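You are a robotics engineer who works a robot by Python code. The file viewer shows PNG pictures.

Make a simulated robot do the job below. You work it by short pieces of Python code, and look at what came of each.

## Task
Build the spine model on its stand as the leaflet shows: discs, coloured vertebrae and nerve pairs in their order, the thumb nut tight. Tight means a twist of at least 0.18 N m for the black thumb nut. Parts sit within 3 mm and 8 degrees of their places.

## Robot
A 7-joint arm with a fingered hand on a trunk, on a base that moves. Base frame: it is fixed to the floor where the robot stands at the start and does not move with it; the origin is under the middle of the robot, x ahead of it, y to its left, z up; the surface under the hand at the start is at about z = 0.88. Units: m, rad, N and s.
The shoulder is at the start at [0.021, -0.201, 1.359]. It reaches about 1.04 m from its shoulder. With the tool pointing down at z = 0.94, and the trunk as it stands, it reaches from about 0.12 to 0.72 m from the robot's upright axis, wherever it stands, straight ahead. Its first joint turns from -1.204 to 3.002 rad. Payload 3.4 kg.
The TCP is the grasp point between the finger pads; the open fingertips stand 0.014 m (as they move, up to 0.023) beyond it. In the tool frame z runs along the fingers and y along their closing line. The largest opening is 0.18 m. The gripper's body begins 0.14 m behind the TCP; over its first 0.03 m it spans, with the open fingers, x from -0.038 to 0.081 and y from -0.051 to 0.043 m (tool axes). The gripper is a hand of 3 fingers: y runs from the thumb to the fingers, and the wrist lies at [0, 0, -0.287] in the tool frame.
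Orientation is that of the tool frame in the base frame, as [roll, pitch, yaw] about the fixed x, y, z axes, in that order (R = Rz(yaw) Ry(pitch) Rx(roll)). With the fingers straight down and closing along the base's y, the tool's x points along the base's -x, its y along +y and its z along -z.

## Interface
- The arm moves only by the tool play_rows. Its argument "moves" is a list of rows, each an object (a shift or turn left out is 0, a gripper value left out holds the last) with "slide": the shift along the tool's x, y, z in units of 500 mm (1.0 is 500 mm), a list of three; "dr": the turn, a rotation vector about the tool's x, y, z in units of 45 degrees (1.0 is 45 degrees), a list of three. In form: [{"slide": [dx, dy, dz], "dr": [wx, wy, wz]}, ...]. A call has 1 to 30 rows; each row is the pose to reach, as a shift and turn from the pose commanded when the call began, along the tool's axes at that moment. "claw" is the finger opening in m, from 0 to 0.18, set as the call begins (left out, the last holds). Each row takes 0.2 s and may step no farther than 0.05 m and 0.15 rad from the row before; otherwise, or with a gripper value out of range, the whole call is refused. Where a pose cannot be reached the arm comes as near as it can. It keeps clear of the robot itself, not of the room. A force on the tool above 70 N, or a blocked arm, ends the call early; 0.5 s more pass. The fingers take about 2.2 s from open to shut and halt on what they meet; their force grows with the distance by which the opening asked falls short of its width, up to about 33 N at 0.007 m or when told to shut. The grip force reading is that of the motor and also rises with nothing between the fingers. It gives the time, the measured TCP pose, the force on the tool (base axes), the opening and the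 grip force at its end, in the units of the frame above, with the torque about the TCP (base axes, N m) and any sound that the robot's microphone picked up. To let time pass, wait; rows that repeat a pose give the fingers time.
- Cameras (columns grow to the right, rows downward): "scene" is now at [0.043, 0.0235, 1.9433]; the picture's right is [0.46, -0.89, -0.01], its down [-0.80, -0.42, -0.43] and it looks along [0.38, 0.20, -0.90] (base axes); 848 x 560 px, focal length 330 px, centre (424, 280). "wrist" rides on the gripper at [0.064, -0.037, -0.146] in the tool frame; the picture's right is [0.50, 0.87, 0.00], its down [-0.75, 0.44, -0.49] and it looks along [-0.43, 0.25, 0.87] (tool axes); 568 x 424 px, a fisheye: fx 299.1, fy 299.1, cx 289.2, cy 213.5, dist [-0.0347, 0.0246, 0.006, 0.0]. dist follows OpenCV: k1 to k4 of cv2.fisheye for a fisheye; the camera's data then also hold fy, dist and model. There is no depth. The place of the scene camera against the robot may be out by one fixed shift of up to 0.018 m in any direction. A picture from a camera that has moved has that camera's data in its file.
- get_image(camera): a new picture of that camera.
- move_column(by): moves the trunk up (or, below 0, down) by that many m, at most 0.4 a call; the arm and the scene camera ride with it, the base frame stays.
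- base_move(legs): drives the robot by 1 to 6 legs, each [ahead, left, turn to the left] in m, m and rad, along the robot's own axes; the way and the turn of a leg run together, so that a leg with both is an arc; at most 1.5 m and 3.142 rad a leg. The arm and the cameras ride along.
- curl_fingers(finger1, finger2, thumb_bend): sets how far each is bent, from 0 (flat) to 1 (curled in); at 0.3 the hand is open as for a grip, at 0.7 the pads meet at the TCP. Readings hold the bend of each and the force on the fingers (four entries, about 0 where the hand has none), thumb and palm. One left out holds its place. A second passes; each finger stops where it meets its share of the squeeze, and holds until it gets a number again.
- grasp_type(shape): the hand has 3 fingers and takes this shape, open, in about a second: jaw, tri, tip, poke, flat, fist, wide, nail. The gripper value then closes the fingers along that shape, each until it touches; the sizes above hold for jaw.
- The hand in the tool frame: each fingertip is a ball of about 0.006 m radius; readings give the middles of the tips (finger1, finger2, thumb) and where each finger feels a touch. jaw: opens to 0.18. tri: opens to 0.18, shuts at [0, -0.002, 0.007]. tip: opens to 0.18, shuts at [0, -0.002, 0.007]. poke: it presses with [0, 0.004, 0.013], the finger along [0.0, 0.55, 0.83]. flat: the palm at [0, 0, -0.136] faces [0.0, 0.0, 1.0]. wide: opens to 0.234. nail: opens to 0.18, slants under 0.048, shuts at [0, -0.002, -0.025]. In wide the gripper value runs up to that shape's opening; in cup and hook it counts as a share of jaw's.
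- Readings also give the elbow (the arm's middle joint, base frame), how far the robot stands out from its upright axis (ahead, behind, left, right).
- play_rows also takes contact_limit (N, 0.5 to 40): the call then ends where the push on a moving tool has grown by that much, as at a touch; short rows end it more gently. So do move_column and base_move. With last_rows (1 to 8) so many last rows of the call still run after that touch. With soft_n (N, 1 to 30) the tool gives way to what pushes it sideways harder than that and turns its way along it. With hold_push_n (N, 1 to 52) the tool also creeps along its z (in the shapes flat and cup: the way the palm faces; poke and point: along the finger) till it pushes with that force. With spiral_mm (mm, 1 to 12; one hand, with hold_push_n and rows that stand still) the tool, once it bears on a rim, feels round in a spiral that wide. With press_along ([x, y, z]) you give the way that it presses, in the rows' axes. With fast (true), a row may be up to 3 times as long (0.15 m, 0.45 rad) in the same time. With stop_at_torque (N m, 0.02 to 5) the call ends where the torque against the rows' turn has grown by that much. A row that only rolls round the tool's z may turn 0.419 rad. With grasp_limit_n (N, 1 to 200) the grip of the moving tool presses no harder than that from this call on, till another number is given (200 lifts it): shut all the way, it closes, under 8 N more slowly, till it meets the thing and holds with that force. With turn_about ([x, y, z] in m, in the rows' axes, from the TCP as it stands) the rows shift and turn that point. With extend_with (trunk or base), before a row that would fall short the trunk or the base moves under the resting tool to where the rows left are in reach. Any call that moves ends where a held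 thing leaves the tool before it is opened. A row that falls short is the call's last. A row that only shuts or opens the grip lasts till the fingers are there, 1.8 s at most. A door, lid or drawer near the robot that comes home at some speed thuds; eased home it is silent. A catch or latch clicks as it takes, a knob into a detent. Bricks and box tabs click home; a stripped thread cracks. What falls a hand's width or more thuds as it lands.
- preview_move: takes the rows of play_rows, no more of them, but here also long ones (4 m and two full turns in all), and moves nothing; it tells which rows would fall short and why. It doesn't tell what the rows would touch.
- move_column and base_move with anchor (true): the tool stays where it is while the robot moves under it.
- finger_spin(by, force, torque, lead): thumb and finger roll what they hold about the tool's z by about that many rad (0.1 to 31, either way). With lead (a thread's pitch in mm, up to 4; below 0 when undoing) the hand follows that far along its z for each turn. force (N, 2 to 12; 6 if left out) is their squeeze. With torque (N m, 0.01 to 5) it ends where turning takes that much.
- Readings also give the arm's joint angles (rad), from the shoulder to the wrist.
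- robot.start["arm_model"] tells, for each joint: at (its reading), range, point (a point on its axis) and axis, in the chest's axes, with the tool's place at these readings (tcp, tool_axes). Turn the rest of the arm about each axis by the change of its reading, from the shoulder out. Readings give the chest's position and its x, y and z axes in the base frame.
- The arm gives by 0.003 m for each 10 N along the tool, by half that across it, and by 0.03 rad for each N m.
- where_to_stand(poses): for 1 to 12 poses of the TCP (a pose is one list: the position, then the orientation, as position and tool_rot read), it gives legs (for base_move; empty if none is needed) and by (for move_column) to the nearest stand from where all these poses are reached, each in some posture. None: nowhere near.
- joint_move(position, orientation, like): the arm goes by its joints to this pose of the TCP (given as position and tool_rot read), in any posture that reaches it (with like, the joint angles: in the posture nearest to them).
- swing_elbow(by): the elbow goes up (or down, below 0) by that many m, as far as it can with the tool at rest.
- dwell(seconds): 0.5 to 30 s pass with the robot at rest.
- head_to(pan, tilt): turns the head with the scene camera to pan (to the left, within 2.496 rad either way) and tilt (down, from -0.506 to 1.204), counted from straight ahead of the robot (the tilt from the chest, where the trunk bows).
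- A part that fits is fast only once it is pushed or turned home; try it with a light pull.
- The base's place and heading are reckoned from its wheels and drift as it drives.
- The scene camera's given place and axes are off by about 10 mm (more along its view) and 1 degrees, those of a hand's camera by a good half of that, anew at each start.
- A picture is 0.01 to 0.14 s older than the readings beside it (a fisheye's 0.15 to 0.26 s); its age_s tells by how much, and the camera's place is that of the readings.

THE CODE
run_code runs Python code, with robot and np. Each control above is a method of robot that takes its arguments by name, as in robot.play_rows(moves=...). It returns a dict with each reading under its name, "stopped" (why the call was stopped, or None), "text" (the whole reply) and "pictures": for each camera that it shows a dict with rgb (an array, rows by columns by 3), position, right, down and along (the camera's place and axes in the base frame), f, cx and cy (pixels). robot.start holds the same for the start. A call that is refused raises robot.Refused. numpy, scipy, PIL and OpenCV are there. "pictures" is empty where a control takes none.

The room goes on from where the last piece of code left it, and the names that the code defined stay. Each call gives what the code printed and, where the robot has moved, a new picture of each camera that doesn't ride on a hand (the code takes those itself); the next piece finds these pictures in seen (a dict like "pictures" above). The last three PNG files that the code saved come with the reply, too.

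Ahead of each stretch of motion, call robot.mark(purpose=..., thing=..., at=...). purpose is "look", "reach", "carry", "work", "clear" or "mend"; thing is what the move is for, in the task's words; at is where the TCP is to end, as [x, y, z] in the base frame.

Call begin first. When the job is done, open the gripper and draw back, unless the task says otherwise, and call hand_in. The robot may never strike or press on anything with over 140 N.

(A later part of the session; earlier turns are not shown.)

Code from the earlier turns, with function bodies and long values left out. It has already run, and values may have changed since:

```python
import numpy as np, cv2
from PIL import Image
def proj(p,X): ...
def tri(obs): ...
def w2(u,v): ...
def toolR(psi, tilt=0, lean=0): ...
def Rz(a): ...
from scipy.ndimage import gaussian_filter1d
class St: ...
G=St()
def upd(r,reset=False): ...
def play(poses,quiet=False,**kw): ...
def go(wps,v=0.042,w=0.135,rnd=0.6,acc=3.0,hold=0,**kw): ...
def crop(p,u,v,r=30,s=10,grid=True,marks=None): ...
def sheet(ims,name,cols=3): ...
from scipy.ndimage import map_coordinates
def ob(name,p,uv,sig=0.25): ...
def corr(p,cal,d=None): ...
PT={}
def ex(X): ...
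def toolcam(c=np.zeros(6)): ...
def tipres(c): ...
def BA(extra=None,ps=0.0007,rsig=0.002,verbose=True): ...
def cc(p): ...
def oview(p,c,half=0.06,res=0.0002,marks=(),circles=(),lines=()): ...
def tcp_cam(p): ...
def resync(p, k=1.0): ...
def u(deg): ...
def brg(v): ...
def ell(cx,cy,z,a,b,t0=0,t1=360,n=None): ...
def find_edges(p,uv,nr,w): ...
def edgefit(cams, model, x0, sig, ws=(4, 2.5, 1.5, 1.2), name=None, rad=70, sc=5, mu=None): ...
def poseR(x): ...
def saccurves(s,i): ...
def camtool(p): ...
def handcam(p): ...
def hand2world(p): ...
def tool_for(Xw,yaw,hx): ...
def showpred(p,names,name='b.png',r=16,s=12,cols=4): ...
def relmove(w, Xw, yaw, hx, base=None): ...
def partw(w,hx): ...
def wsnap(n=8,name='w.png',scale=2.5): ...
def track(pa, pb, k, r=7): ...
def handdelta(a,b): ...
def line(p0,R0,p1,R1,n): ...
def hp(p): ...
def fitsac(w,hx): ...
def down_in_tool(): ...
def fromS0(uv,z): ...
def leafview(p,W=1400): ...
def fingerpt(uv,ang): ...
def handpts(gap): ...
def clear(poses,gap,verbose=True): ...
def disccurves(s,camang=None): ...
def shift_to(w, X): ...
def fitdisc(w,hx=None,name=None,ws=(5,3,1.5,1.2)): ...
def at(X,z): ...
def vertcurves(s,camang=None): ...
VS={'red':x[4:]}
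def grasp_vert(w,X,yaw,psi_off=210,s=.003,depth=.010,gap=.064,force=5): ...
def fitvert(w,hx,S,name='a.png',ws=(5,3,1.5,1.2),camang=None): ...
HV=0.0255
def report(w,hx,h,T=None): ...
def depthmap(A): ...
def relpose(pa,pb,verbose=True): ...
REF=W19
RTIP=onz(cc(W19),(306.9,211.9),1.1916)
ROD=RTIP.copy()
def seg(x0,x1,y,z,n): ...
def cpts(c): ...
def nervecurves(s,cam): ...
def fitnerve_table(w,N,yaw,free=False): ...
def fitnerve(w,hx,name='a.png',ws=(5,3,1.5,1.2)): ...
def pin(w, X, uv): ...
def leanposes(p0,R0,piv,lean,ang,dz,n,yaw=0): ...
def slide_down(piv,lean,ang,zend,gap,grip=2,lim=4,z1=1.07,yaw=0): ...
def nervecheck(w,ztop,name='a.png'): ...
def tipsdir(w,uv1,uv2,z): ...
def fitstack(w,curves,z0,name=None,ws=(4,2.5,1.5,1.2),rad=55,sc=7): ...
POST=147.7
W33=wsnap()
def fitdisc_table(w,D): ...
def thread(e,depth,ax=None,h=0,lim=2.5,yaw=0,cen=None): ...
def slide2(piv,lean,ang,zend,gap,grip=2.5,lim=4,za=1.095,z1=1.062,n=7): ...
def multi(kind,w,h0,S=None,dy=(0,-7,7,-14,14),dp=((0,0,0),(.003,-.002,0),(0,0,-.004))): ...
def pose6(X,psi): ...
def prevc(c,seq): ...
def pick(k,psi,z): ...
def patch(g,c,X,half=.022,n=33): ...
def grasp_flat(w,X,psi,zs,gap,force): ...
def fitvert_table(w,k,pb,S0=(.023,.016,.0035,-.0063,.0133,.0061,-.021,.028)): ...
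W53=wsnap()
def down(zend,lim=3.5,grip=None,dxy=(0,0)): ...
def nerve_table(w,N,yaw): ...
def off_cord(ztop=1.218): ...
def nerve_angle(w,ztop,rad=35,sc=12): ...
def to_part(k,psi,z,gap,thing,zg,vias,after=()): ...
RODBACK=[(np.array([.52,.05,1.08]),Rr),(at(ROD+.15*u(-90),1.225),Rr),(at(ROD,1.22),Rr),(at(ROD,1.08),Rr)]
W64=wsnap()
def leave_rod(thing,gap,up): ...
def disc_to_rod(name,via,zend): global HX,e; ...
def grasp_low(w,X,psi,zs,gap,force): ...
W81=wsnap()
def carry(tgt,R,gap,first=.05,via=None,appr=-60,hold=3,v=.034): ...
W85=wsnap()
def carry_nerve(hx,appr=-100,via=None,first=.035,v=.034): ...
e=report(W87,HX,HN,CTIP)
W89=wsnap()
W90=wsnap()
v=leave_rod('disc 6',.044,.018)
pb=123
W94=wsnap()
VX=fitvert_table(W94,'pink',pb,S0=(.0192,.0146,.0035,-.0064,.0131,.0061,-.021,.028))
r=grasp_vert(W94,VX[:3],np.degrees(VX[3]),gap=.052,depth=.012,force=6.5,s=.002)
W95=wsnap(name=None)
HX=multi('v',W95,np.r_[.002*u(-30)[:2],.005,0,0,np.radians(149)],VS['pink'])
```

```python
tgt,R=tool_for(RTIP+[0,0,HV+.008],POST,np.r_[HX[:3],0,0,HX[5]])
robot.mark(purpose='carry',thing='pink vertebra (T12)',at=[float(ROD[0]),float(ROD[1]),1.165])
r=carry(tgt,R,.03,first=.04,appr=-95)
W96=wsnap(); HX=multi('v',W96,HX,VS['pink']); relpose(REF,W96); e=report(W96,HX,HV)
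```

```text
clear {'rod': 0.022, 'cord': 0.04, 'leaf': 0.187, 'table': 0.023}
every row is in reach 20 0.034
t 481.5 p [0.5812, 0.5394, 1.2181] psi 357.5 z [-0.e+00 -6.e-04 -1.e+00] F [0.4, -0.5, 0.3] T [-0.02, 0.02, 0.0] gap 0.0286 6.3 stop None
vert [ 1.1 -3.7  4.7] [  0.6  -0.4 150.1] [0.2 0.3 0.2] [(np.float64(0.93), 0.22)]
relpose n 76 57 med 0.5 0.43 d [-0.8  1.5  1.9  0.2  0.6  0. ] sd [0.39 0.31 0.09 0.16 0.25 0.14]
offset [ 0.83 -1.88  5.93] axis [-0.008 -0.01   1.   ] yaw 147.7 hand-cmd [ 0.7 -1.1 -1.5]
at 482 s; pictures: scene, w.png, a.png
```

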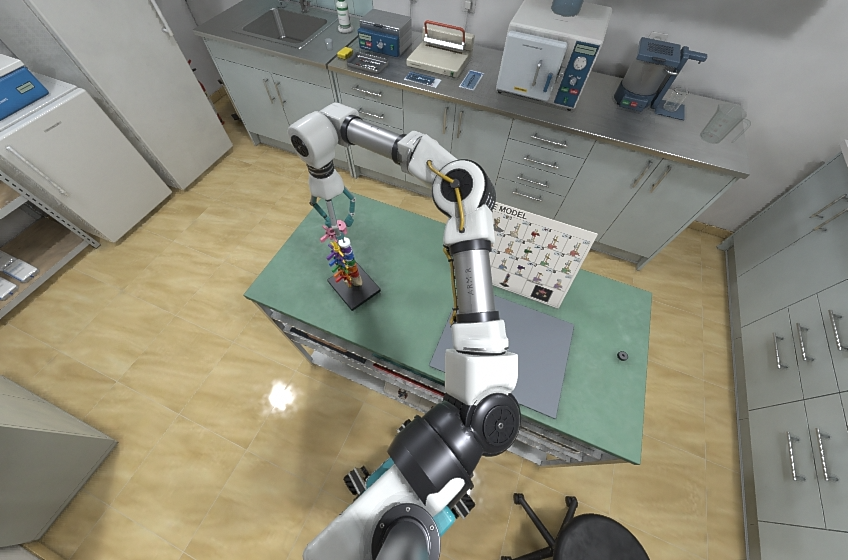

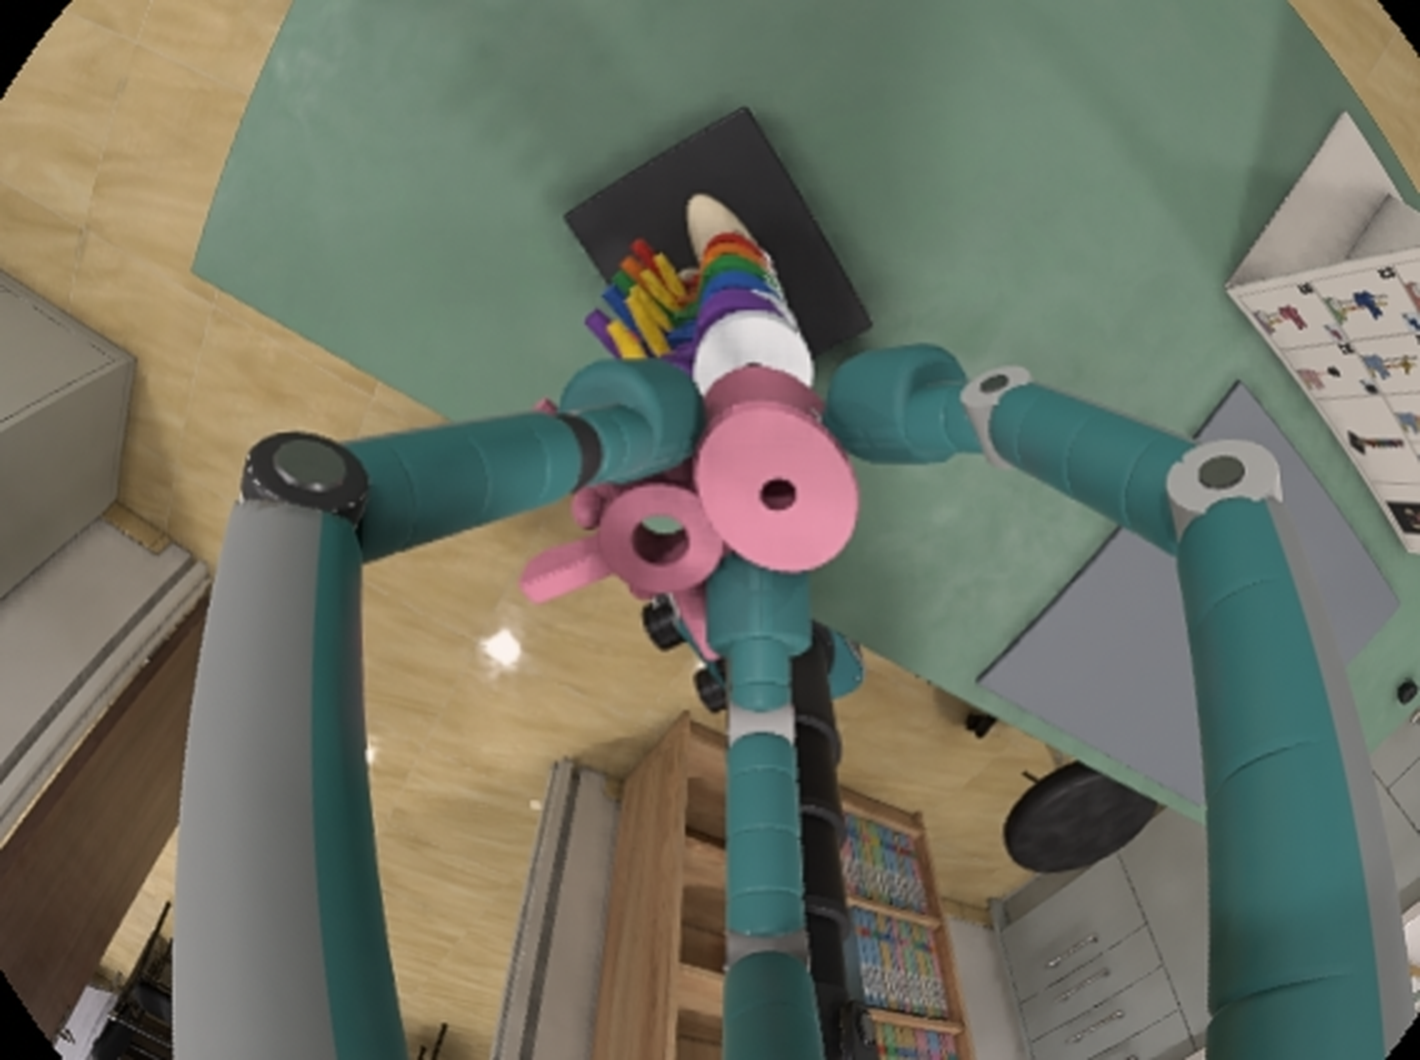

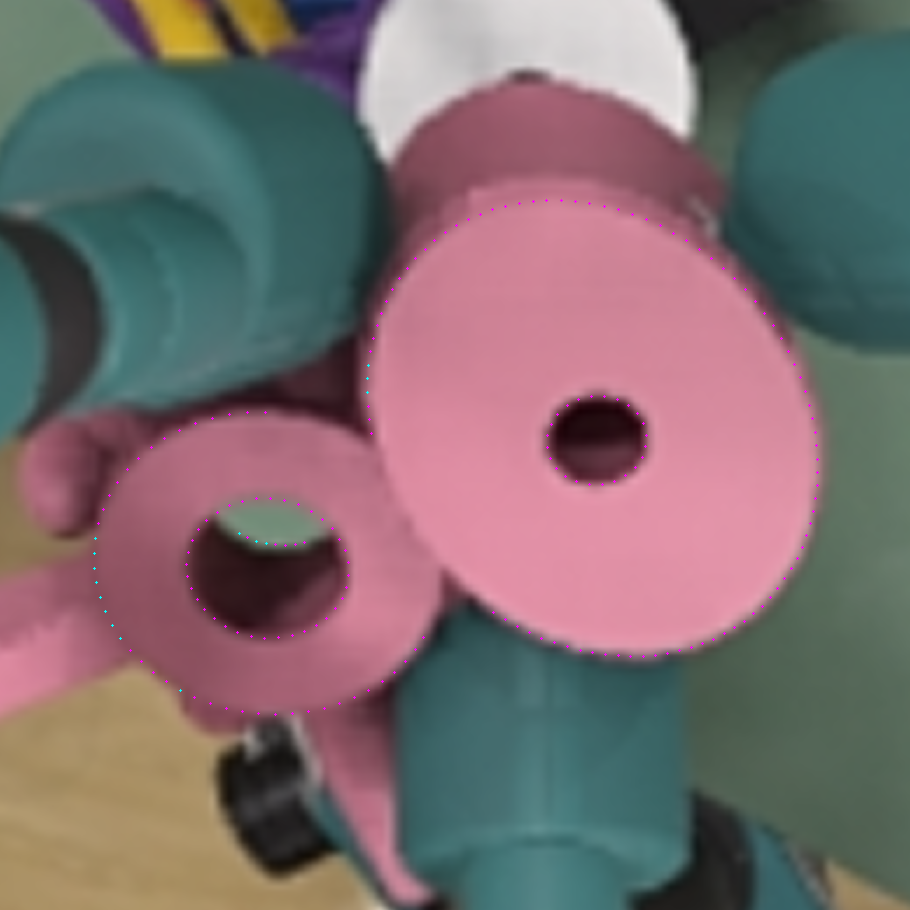

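```python
Xp,Rp=partw(W96,HX)
r=thread(e,.037,ax=Rp[:,2],h=HV)
if not r['stopped']: r=down(1.163)
W97=wsnap()
```

```text
t 484.4 p [0.5787, 0.5413, 1.175] psi 357.5 z [-0.e+00 -6.e-04 -1.e+00] F [-0.3, -0.4, 0.6] T [-0.01, 0.01, -0.02] gap 0.0283 6.6 stop None
t 485.7 p [0.5783, 0.5429, 1.1637] psi 357.5 z [-0.e+00 -6.e-04 -1.e+00] F [0.4, -0.5, 3.5] T [-0.04, -0.04, 0.01] gap 0.0292 6.8 stop None
[7.6, 6.5, 0.0, 0.0, 5.0, 0.1]
at 486 s; pictures: scene, w.png
```

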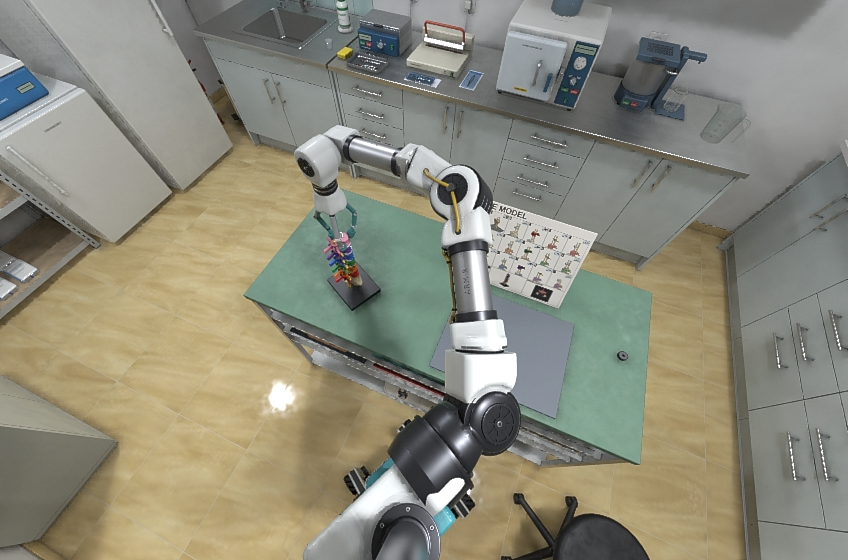

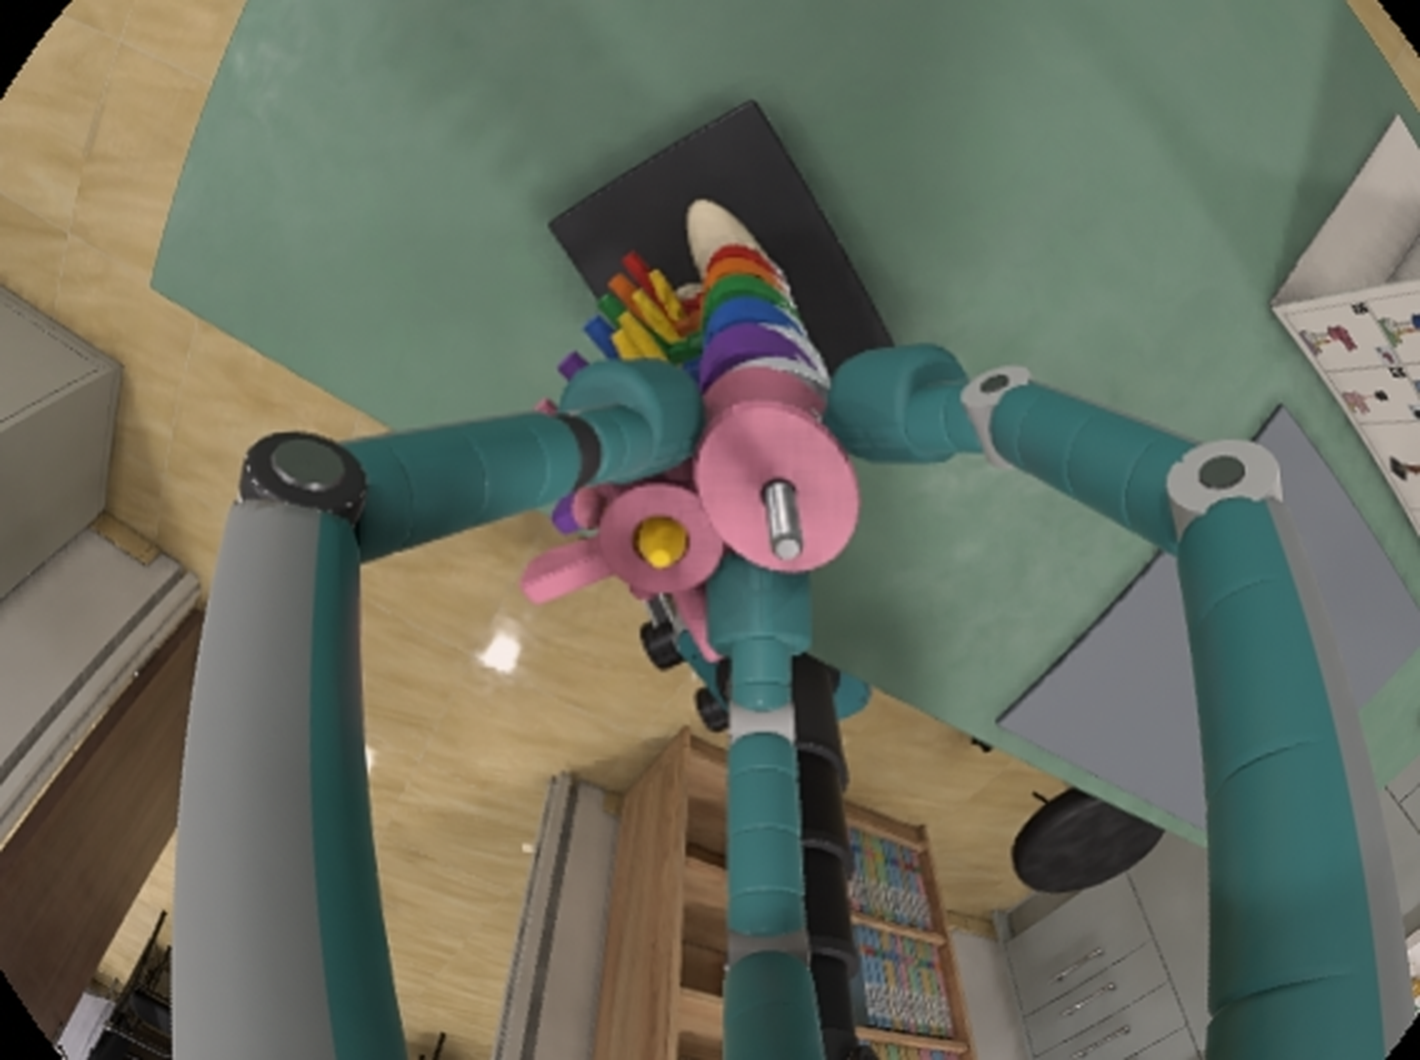

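```python
def nutcurves(s,ca):
    r,rh,h=s
    return [ell(0,0,0,r,r,0,360,72),ell(0,0,0,rh,rh,0,360,24),ell(0,0,-h,r,r,ca-55,ca+55,20)]
ws_=[W89,W90,W85,W53,W81];cams=[cc(w) for w in ws_];N0=PT['nut'].copy()
ims=[]
for w,c in zip(ws_,cams):
    uv=proj(c,N0);print(uv.round(1));im=crop(w,*np.clip(uv,[30,30],[537,393]),30,7,marks=[uv]);im=np.clip((im/255.)**.6*255,0,255).astype(np.uint8);ims.append(im)
sheet(ims,'a.png',3)
X,res=tri([(cams[0],w2(853,690)),(cams[1],w2(873,750)),(cams[2],w2(1352,230)),(cams[4],w2(1135,632))]);print(X,res)
# thread pitch
c=cc(W64);zs=np.arange(1.166,1.1925,.00005);d=np.array(c['position'])-ROD;d[2]=0;d/=np.linalg.norm(d)
pin(W64,RTIP,w2(809,1044));c=cc(W64)
prof=0
for ang in (-25,-15,-5,5,15,25):
    P=np.array([at(ROD,z)+.0028*(Rz(np.radians(ang))@d) for z in zs]);uv=proj(c,P);prof=prof+map_coordinates(W64['rgb'].astype(float).mean(2),uv.T[::-1],order=3)
pr=prof-gaussian_filter1d(prof,25);m=(zs>1.171)&(zs<1.189)
ps_=np.arange(.0007,.003,.00001);amp=[abs((pr[m]*np.exp(2j*np.pi*zs[m]/p)).sum()) for p in ps_];print('pitch',ps_[np.argmax(amp)],np.round(prof[::20]/6))
Image.fromarray(W33['rgb'][170:320,400:520]).resize((960,1200),Image.BICUBIC).save('b.png')
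```

```text
[341.5 273.6]
[350.2 297.5]
[539.7  92.7]
[593.5 113.5]
[453.6 252.3]
[ 0.59466361 -0.41691543  0.90003633] [array([-0.6, -0.4]), array([-0.1, -0.2]), array([0.1, 0.5]), array([0.2, 0.3])]
pin [-1.44 -0.38  0.  ]
pitch 0.0009600000000000007 [ 81.  81.  81.  81.  81.  82.  79. 120. 125. 118. 110. 118. 110.  98.
 102. 100.  97. 103. 102.  98.  95.  93.  89.  88.  70.  77.  73.]
at 486 s; pictures: a.png, b.png
```

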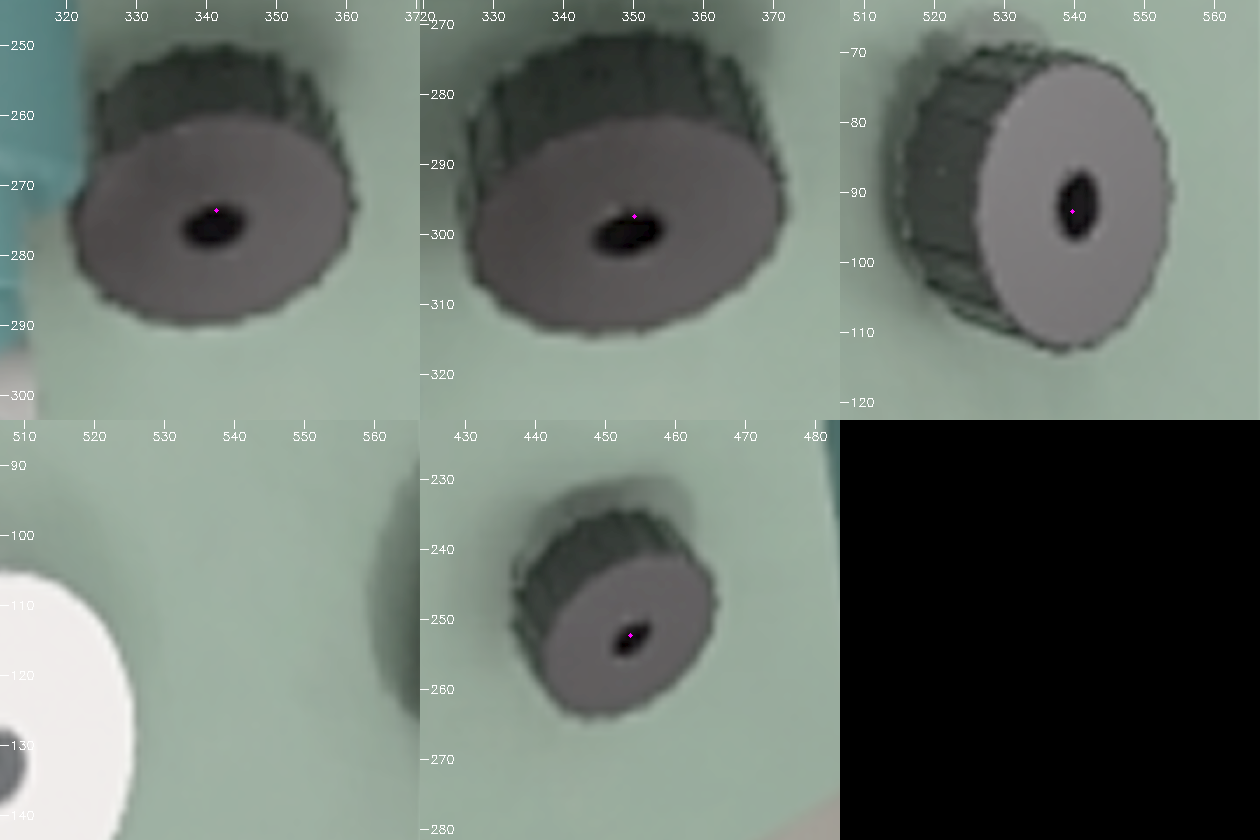

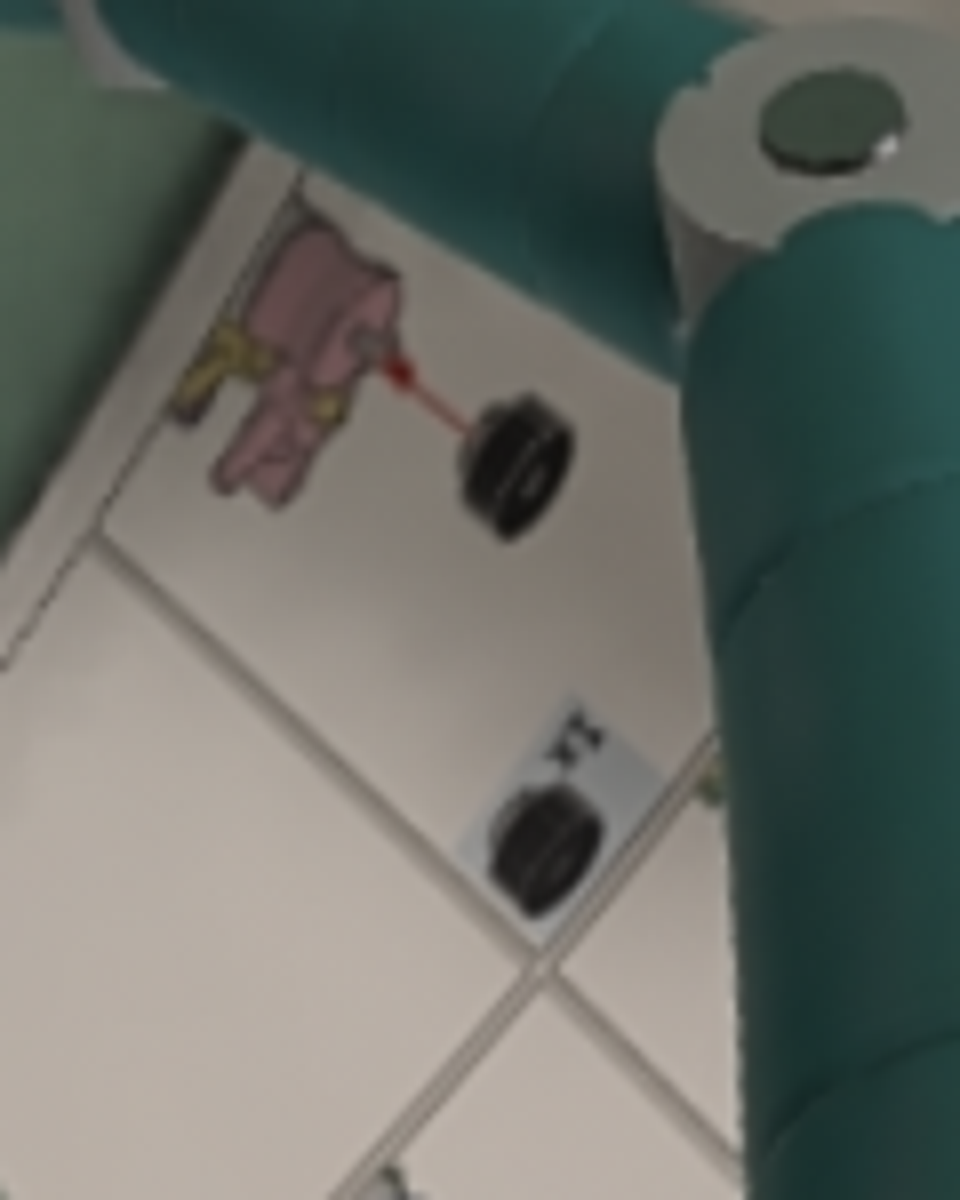

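```python
PT['nut']=X.copy()
p0=G.pc.copy();R0=G.Rc.copy();top=at(p0+.03*u(-80),1.24)
robot.mark(purpose='clear',thing='pink vertebra (T12)',at=[float(x) for x in top])
r=play([(G.pc,G.Rc)]*2,claw=.046);print(r['finger forces'])
r=go([(at(p0,1.212),R0),(top,R0)],v=.03,rnd=.4,hold=1)
robot.mark(purpose='reach',thing='thumb nut',at=[float(X[0]),float(X[1]),.9])
r=robot.grasp_type(shape='tip');upd(r);print(r['text'])
W98=wsnap()
```

```text
t 487.1 p [0.5797, 0.5415, 1.1611] psi 357.5 z [-0.e+00 -6.e-04 -1.e+00] F [0.3, 0.3, -0.4] T [0.01, -0.01, -0.02] gap 0.0458 0.0 stop None
[0.0, 0.0, 0.0, 0.0, 0.1, 0.0]
t 488.7 p [0.5843, 0.5119, 1.2394] psi 357.5 z [ 1.0e-04  1.6e-03 -1.0e+00] F [-0.2, -0.4, -0.3] T [0.02, -0.01, -0.01] gap 0.0458 0.1 stop None
time_s: 489.6
position: [0.5842, 0.5115, 1.2398]
tool_rot: [3.141, 0.0, -0.044]
ft_force: [-0.4, 0.1, 0.0]
wrist_torque: [-0.03, -0.02, -0.01]
finger_gap: 0.1794
finger_force: 0.0
shape: tip
bend: [0.3, 0.3, 0.3]
finger forces: [0.0, 0.1, 0.0, 0.0, 0.1, 0.0]
fingertips: [[0.0831, 0.0482, 0.007], [-0.0828, 0.0478, 0.0067], [-0.0001, -0.0959, 0.0067]]
joint angles: [-0.894, 2.464, 0.752, 1.148, -0.97, 1.492, -0.284]
elbow: [0.497, 0.1632, 1.5406]
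trunk travel left (down, up): [-0.468, 0.074]
robot x, y, heading: [-0.0103, 0.1539, 1.012]
stands out: [0.716, 0.287, 0.261, 0.516]
chest position: [-0.0018, 0.1523, 1.3621]
chest axes: [[0.532, 0.8467, -0.0061], [-0.8467, 0.532, 0.0048], [0.0073, 0.0026, 1.0]]
head pan, tilt: [-0.719, 1.051]
at 490 s; pictures: scene, w.png
```

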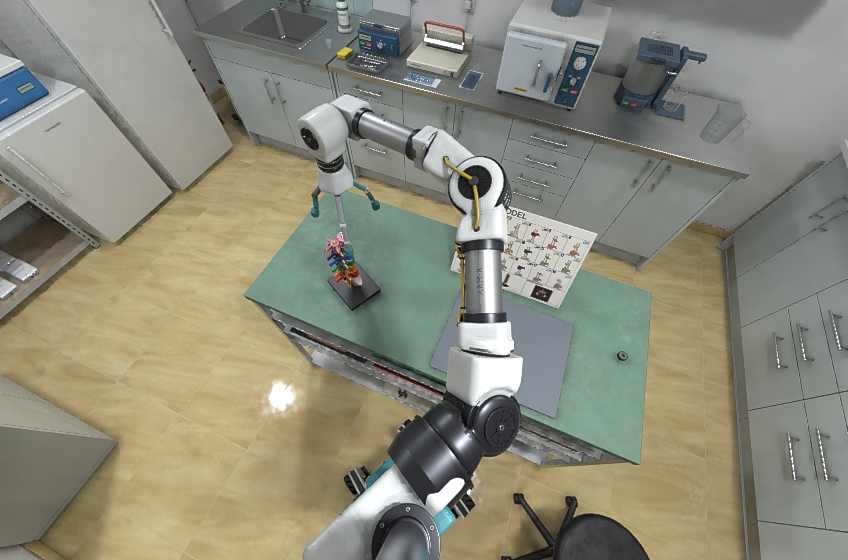

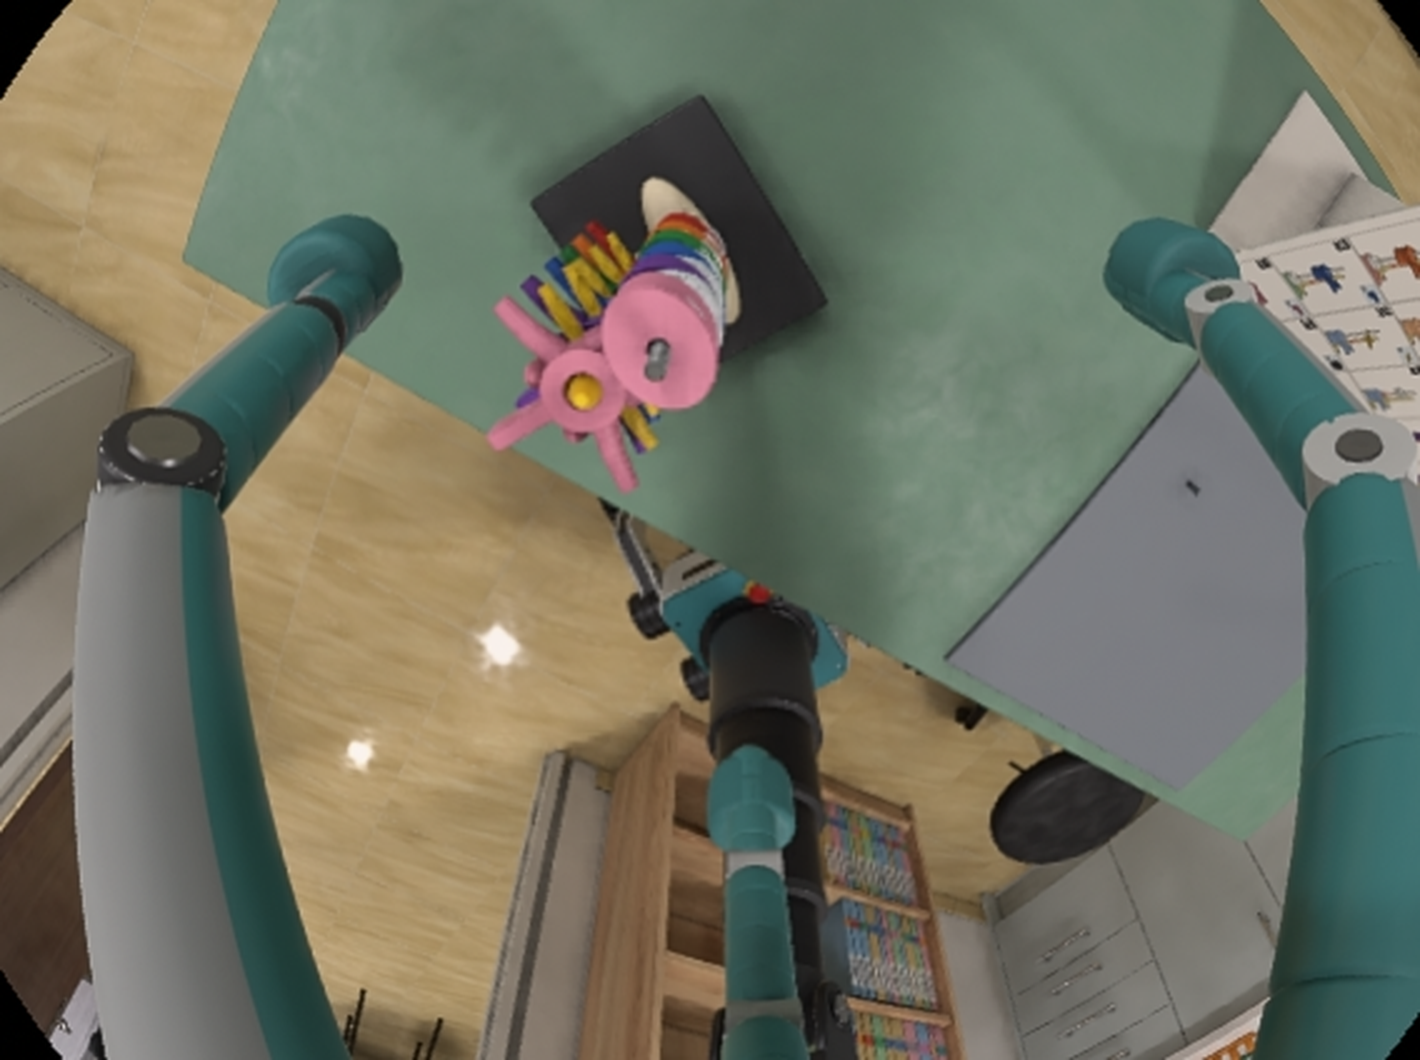

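```python
relpose(REF,W98);showpred(W98,['RT','CT'])
x,sdv,info=edgefit([cc(W98)],lambda x,i:(poseR(x),x[:3],vertcurves(VS['pink'],None)),np.r_[at(ROD,1.169),0,0,np.radians(POST)],[.001,.001,.003,.02,.02,.05],ws=(4,2.5,1.5,1.2))
print('pink',((x[:2]-ROD[:2])*1000).round(1),x[2].round(4),np.degrees(x[3:]).round(1),info)
Rn=toolR(418)
r=to_part('nut',345,.935,.046,'thumb nut',.9,[(np.array([.585,.33,1.2]),toolR(356)),(np.array([.585,-.15,1.03]),toolR(349))],[(np.array([.58,-.1,1.02]),toolR(370)),(at(ROD+.14*u(-92),1.22),Rn),(at(ROD,1.215),Rn),(at(ROD,1.18),Rn)])
print(r['fingertips'])
W99=wsnap()
c=cc(W99);ca=brg(c['position']-X)
x,sdv,info=edgefit([c],lambda x,i:(np.eye(3),x[:3],nutcurves(x[3:],ca)),np.r_[X,.015,.0032,.013],[.003,.003,.0004,.002,.0007,.002],ws=(6,4,2.5,1.5,1.2),name='a.png',rad=45,sc=10)
print(x.round(4),info);NUT=x.copy()
```

```text
relpose n 51 36 med 0.47 0.74 d [-0.6 -1.9  1.3  0.3  1.5  0.3] sd [0.55 0.46 0.14 0.24 0.37 0.23]
RT [262.2 147.6]; CT [232.3 159.5]; pink [-0.8  1. ] 1.1709 [ 1.000e-01 -1.500e+00  1.483e+02] [(np.float64(0.84), 0.27)]
clear {'rod': 0.034, 'cord': 0.062, 'leaf': 0.147, 'table': 0.04}
24 every row is in reach
t 495.9 p [0.598, -0.4179, 0.9362] psi 345.3 z [ 0.0013 -0.003  -1.    ] F [0.5, -0.6, -0.3] T [0.01, 0.02, -0.02] gap 0.0452 0.0 stop None
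[-0.991, 0.641, 1.635, 1.058, -2.18, 1.676, -1.798] [0.255, -0.2826, 1.2075]
[[0.0257, 0.0139, 0.0068], [-0.0253, 0.0138, 0.0083], [0.0004, -0.029, 0.0074]]
[ 0.595  -0.4185  0.9     0.0147  0.0035  0.0144] [(np.float64(0.77), 0.27)]
at 496 s; pictures: scene, b.png, w.png, a.png
```

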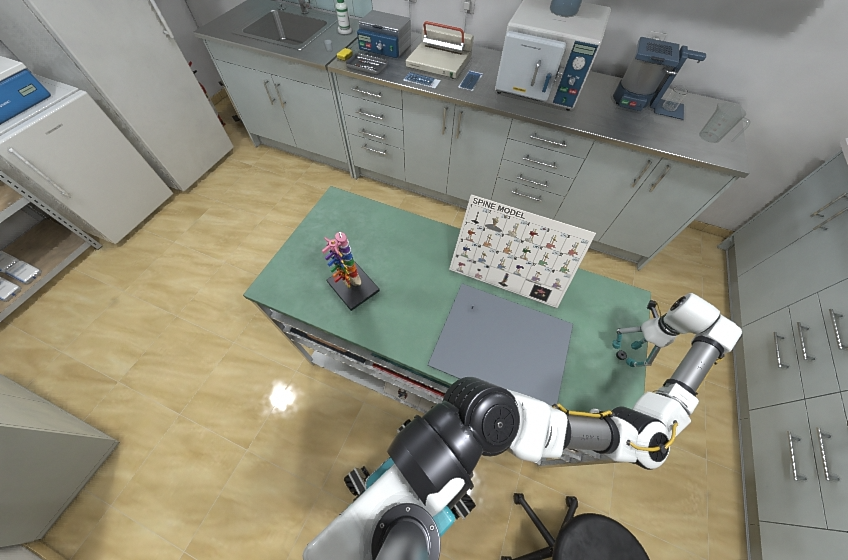

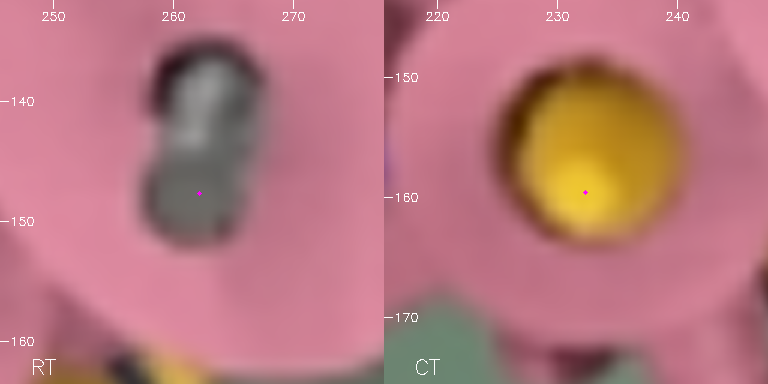

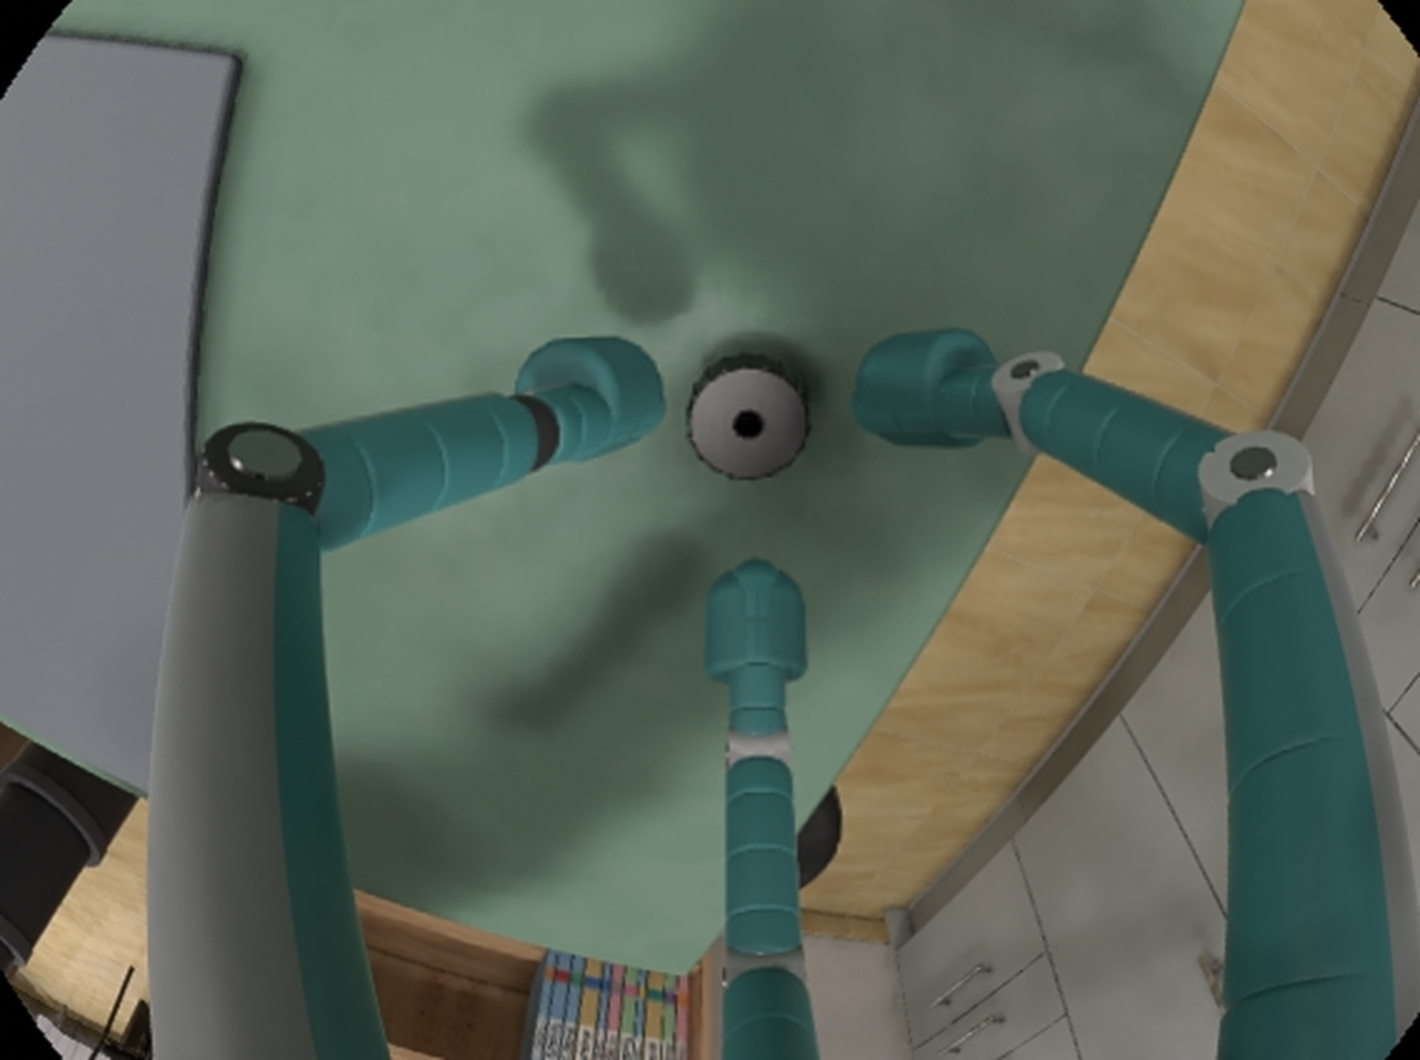

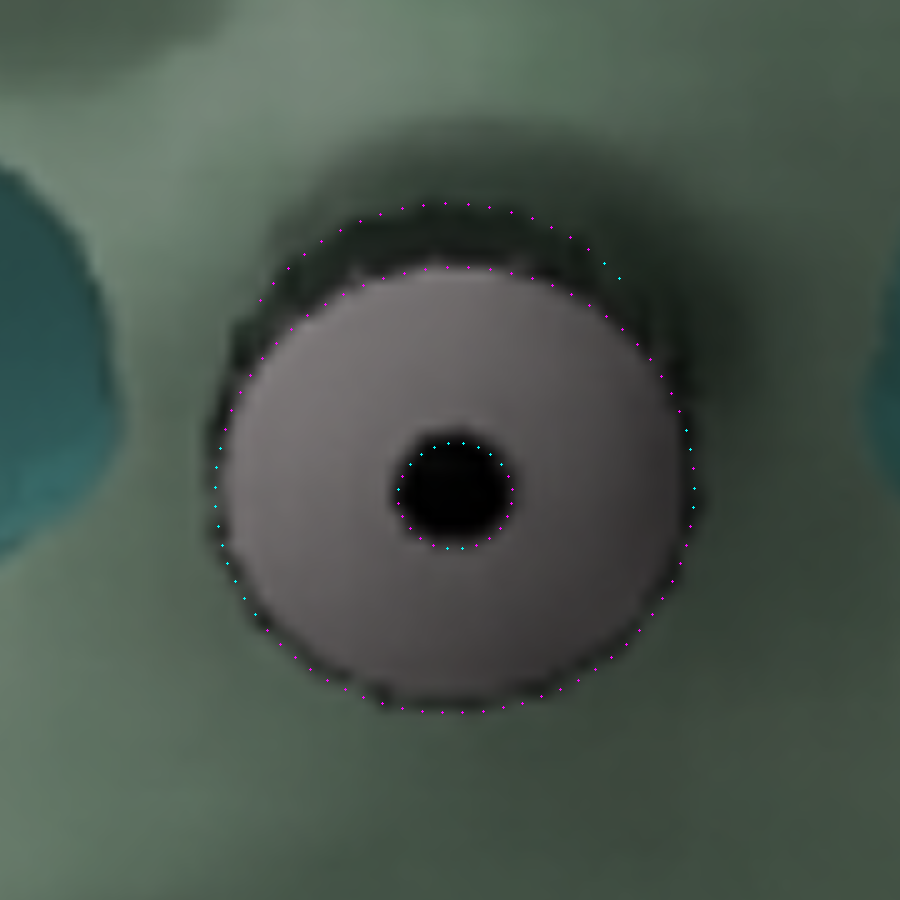

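```python
x,sdv,info=edgefit([c],lambda x,i:(np.eye(3),x[:3],[ell(0,0,0,x[3],x[3],0,360,36)]),np.r_[NUT[:3],.0035],[.002,.002,1e-5,.0005],ws=(3,2,1.5,1.2));print(x.round(4),info)
NUT[:3]=x[:3];NH=x[3]
r=grasp_flat(W99,NUT[:3],345,.9012-.0128,.044,6)
W100=wsnap()
def fitnut(w,hx,name='a.png'):
    c=handcam(w)
    m=lambda x,i:(poseR(np.r_[x[:5],0]),x[:3],[ell(0,0,0,NH,NH,0,360,36),ell(0,0,0,x[5],x[5],0,360,60),ell(0,0,-x[6],.0149,.0149,-15,75,16)])
    x,sdv,info=edgefit([c],m,np.r_[hx[:5],.0143,.0135],[.002,.002,.0005,.01,.01,.0003,.001],ws=(5,3,1.5,1.2),name=name,rad=45,sc=10)
    y,_,inf2=edgefit([c],lambda y,i:(np.eye(3),np.r_[y,x[2]],[ell(0,0,0,NH,NH,0,360,36)]),x[:2],[.002,.002],ws=(2,1.5,1.2))
    print('nut',(x[:3]*1000).round(2),np.degrees(x[3:5]).round(1),x[5:].round(4),info,'hole',(y*1000).round(2),inf2);return np.r_[y,x[2],0,0,0]
hz=NUT[2]-hand2world(W100)[1][2];print(hz)
HX=fitnut(W100,np.array([0,0,hz,0,0,0]))
```

```text
[ 0.5954 -0.4182  0.9     0.0037] [(np.float64(1.0), 0.13)]
t 497.4 p [0.5954, -0.416, 0.9009] psi 344.7 z [ 8.e-04 -8.e-04 -1.e+00] F [-0.1, -0.9, 0.6] T [0.01, -0.01, -0.01] gap 0.0432 0.0 stop None
[0.0, 0.1, 0.0, 0.0, 0.0, 0.0]
t 498.9 p [0.5955, -0.416, 0.9007] psi 344.7 z [ 8.e-04 -8.e-04 -1.e+00] F [-0.2, 0.8, 0.1] T [0.03, -0.02, 0.0] gap 0.026 6.2 stop None
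[5.8, 6.1, 0.0, 0.0, 5.8, 0.0] [[0.0168, 0.0106, 0.0071], [-0.0167, 0.0092, 0.0072], [0.0006, -0.0181, 0.0067]] [[0.0133, 0.0088, 0.006], [-0.0119, 0.007, 0.0074], [0.0, -0.0139, 0.0071]]
-0.0018203149795832374
nut [ 0.55 -1.34 -1.84] [0.2 0.3] [0.0143 0.0128] [(np.float64(0.74), 0.2)] hole [ 0.53 -1.33] [(np.float64(1.0), 0.13)]
at 499 s; pictures: scene, w.png, a.png
```

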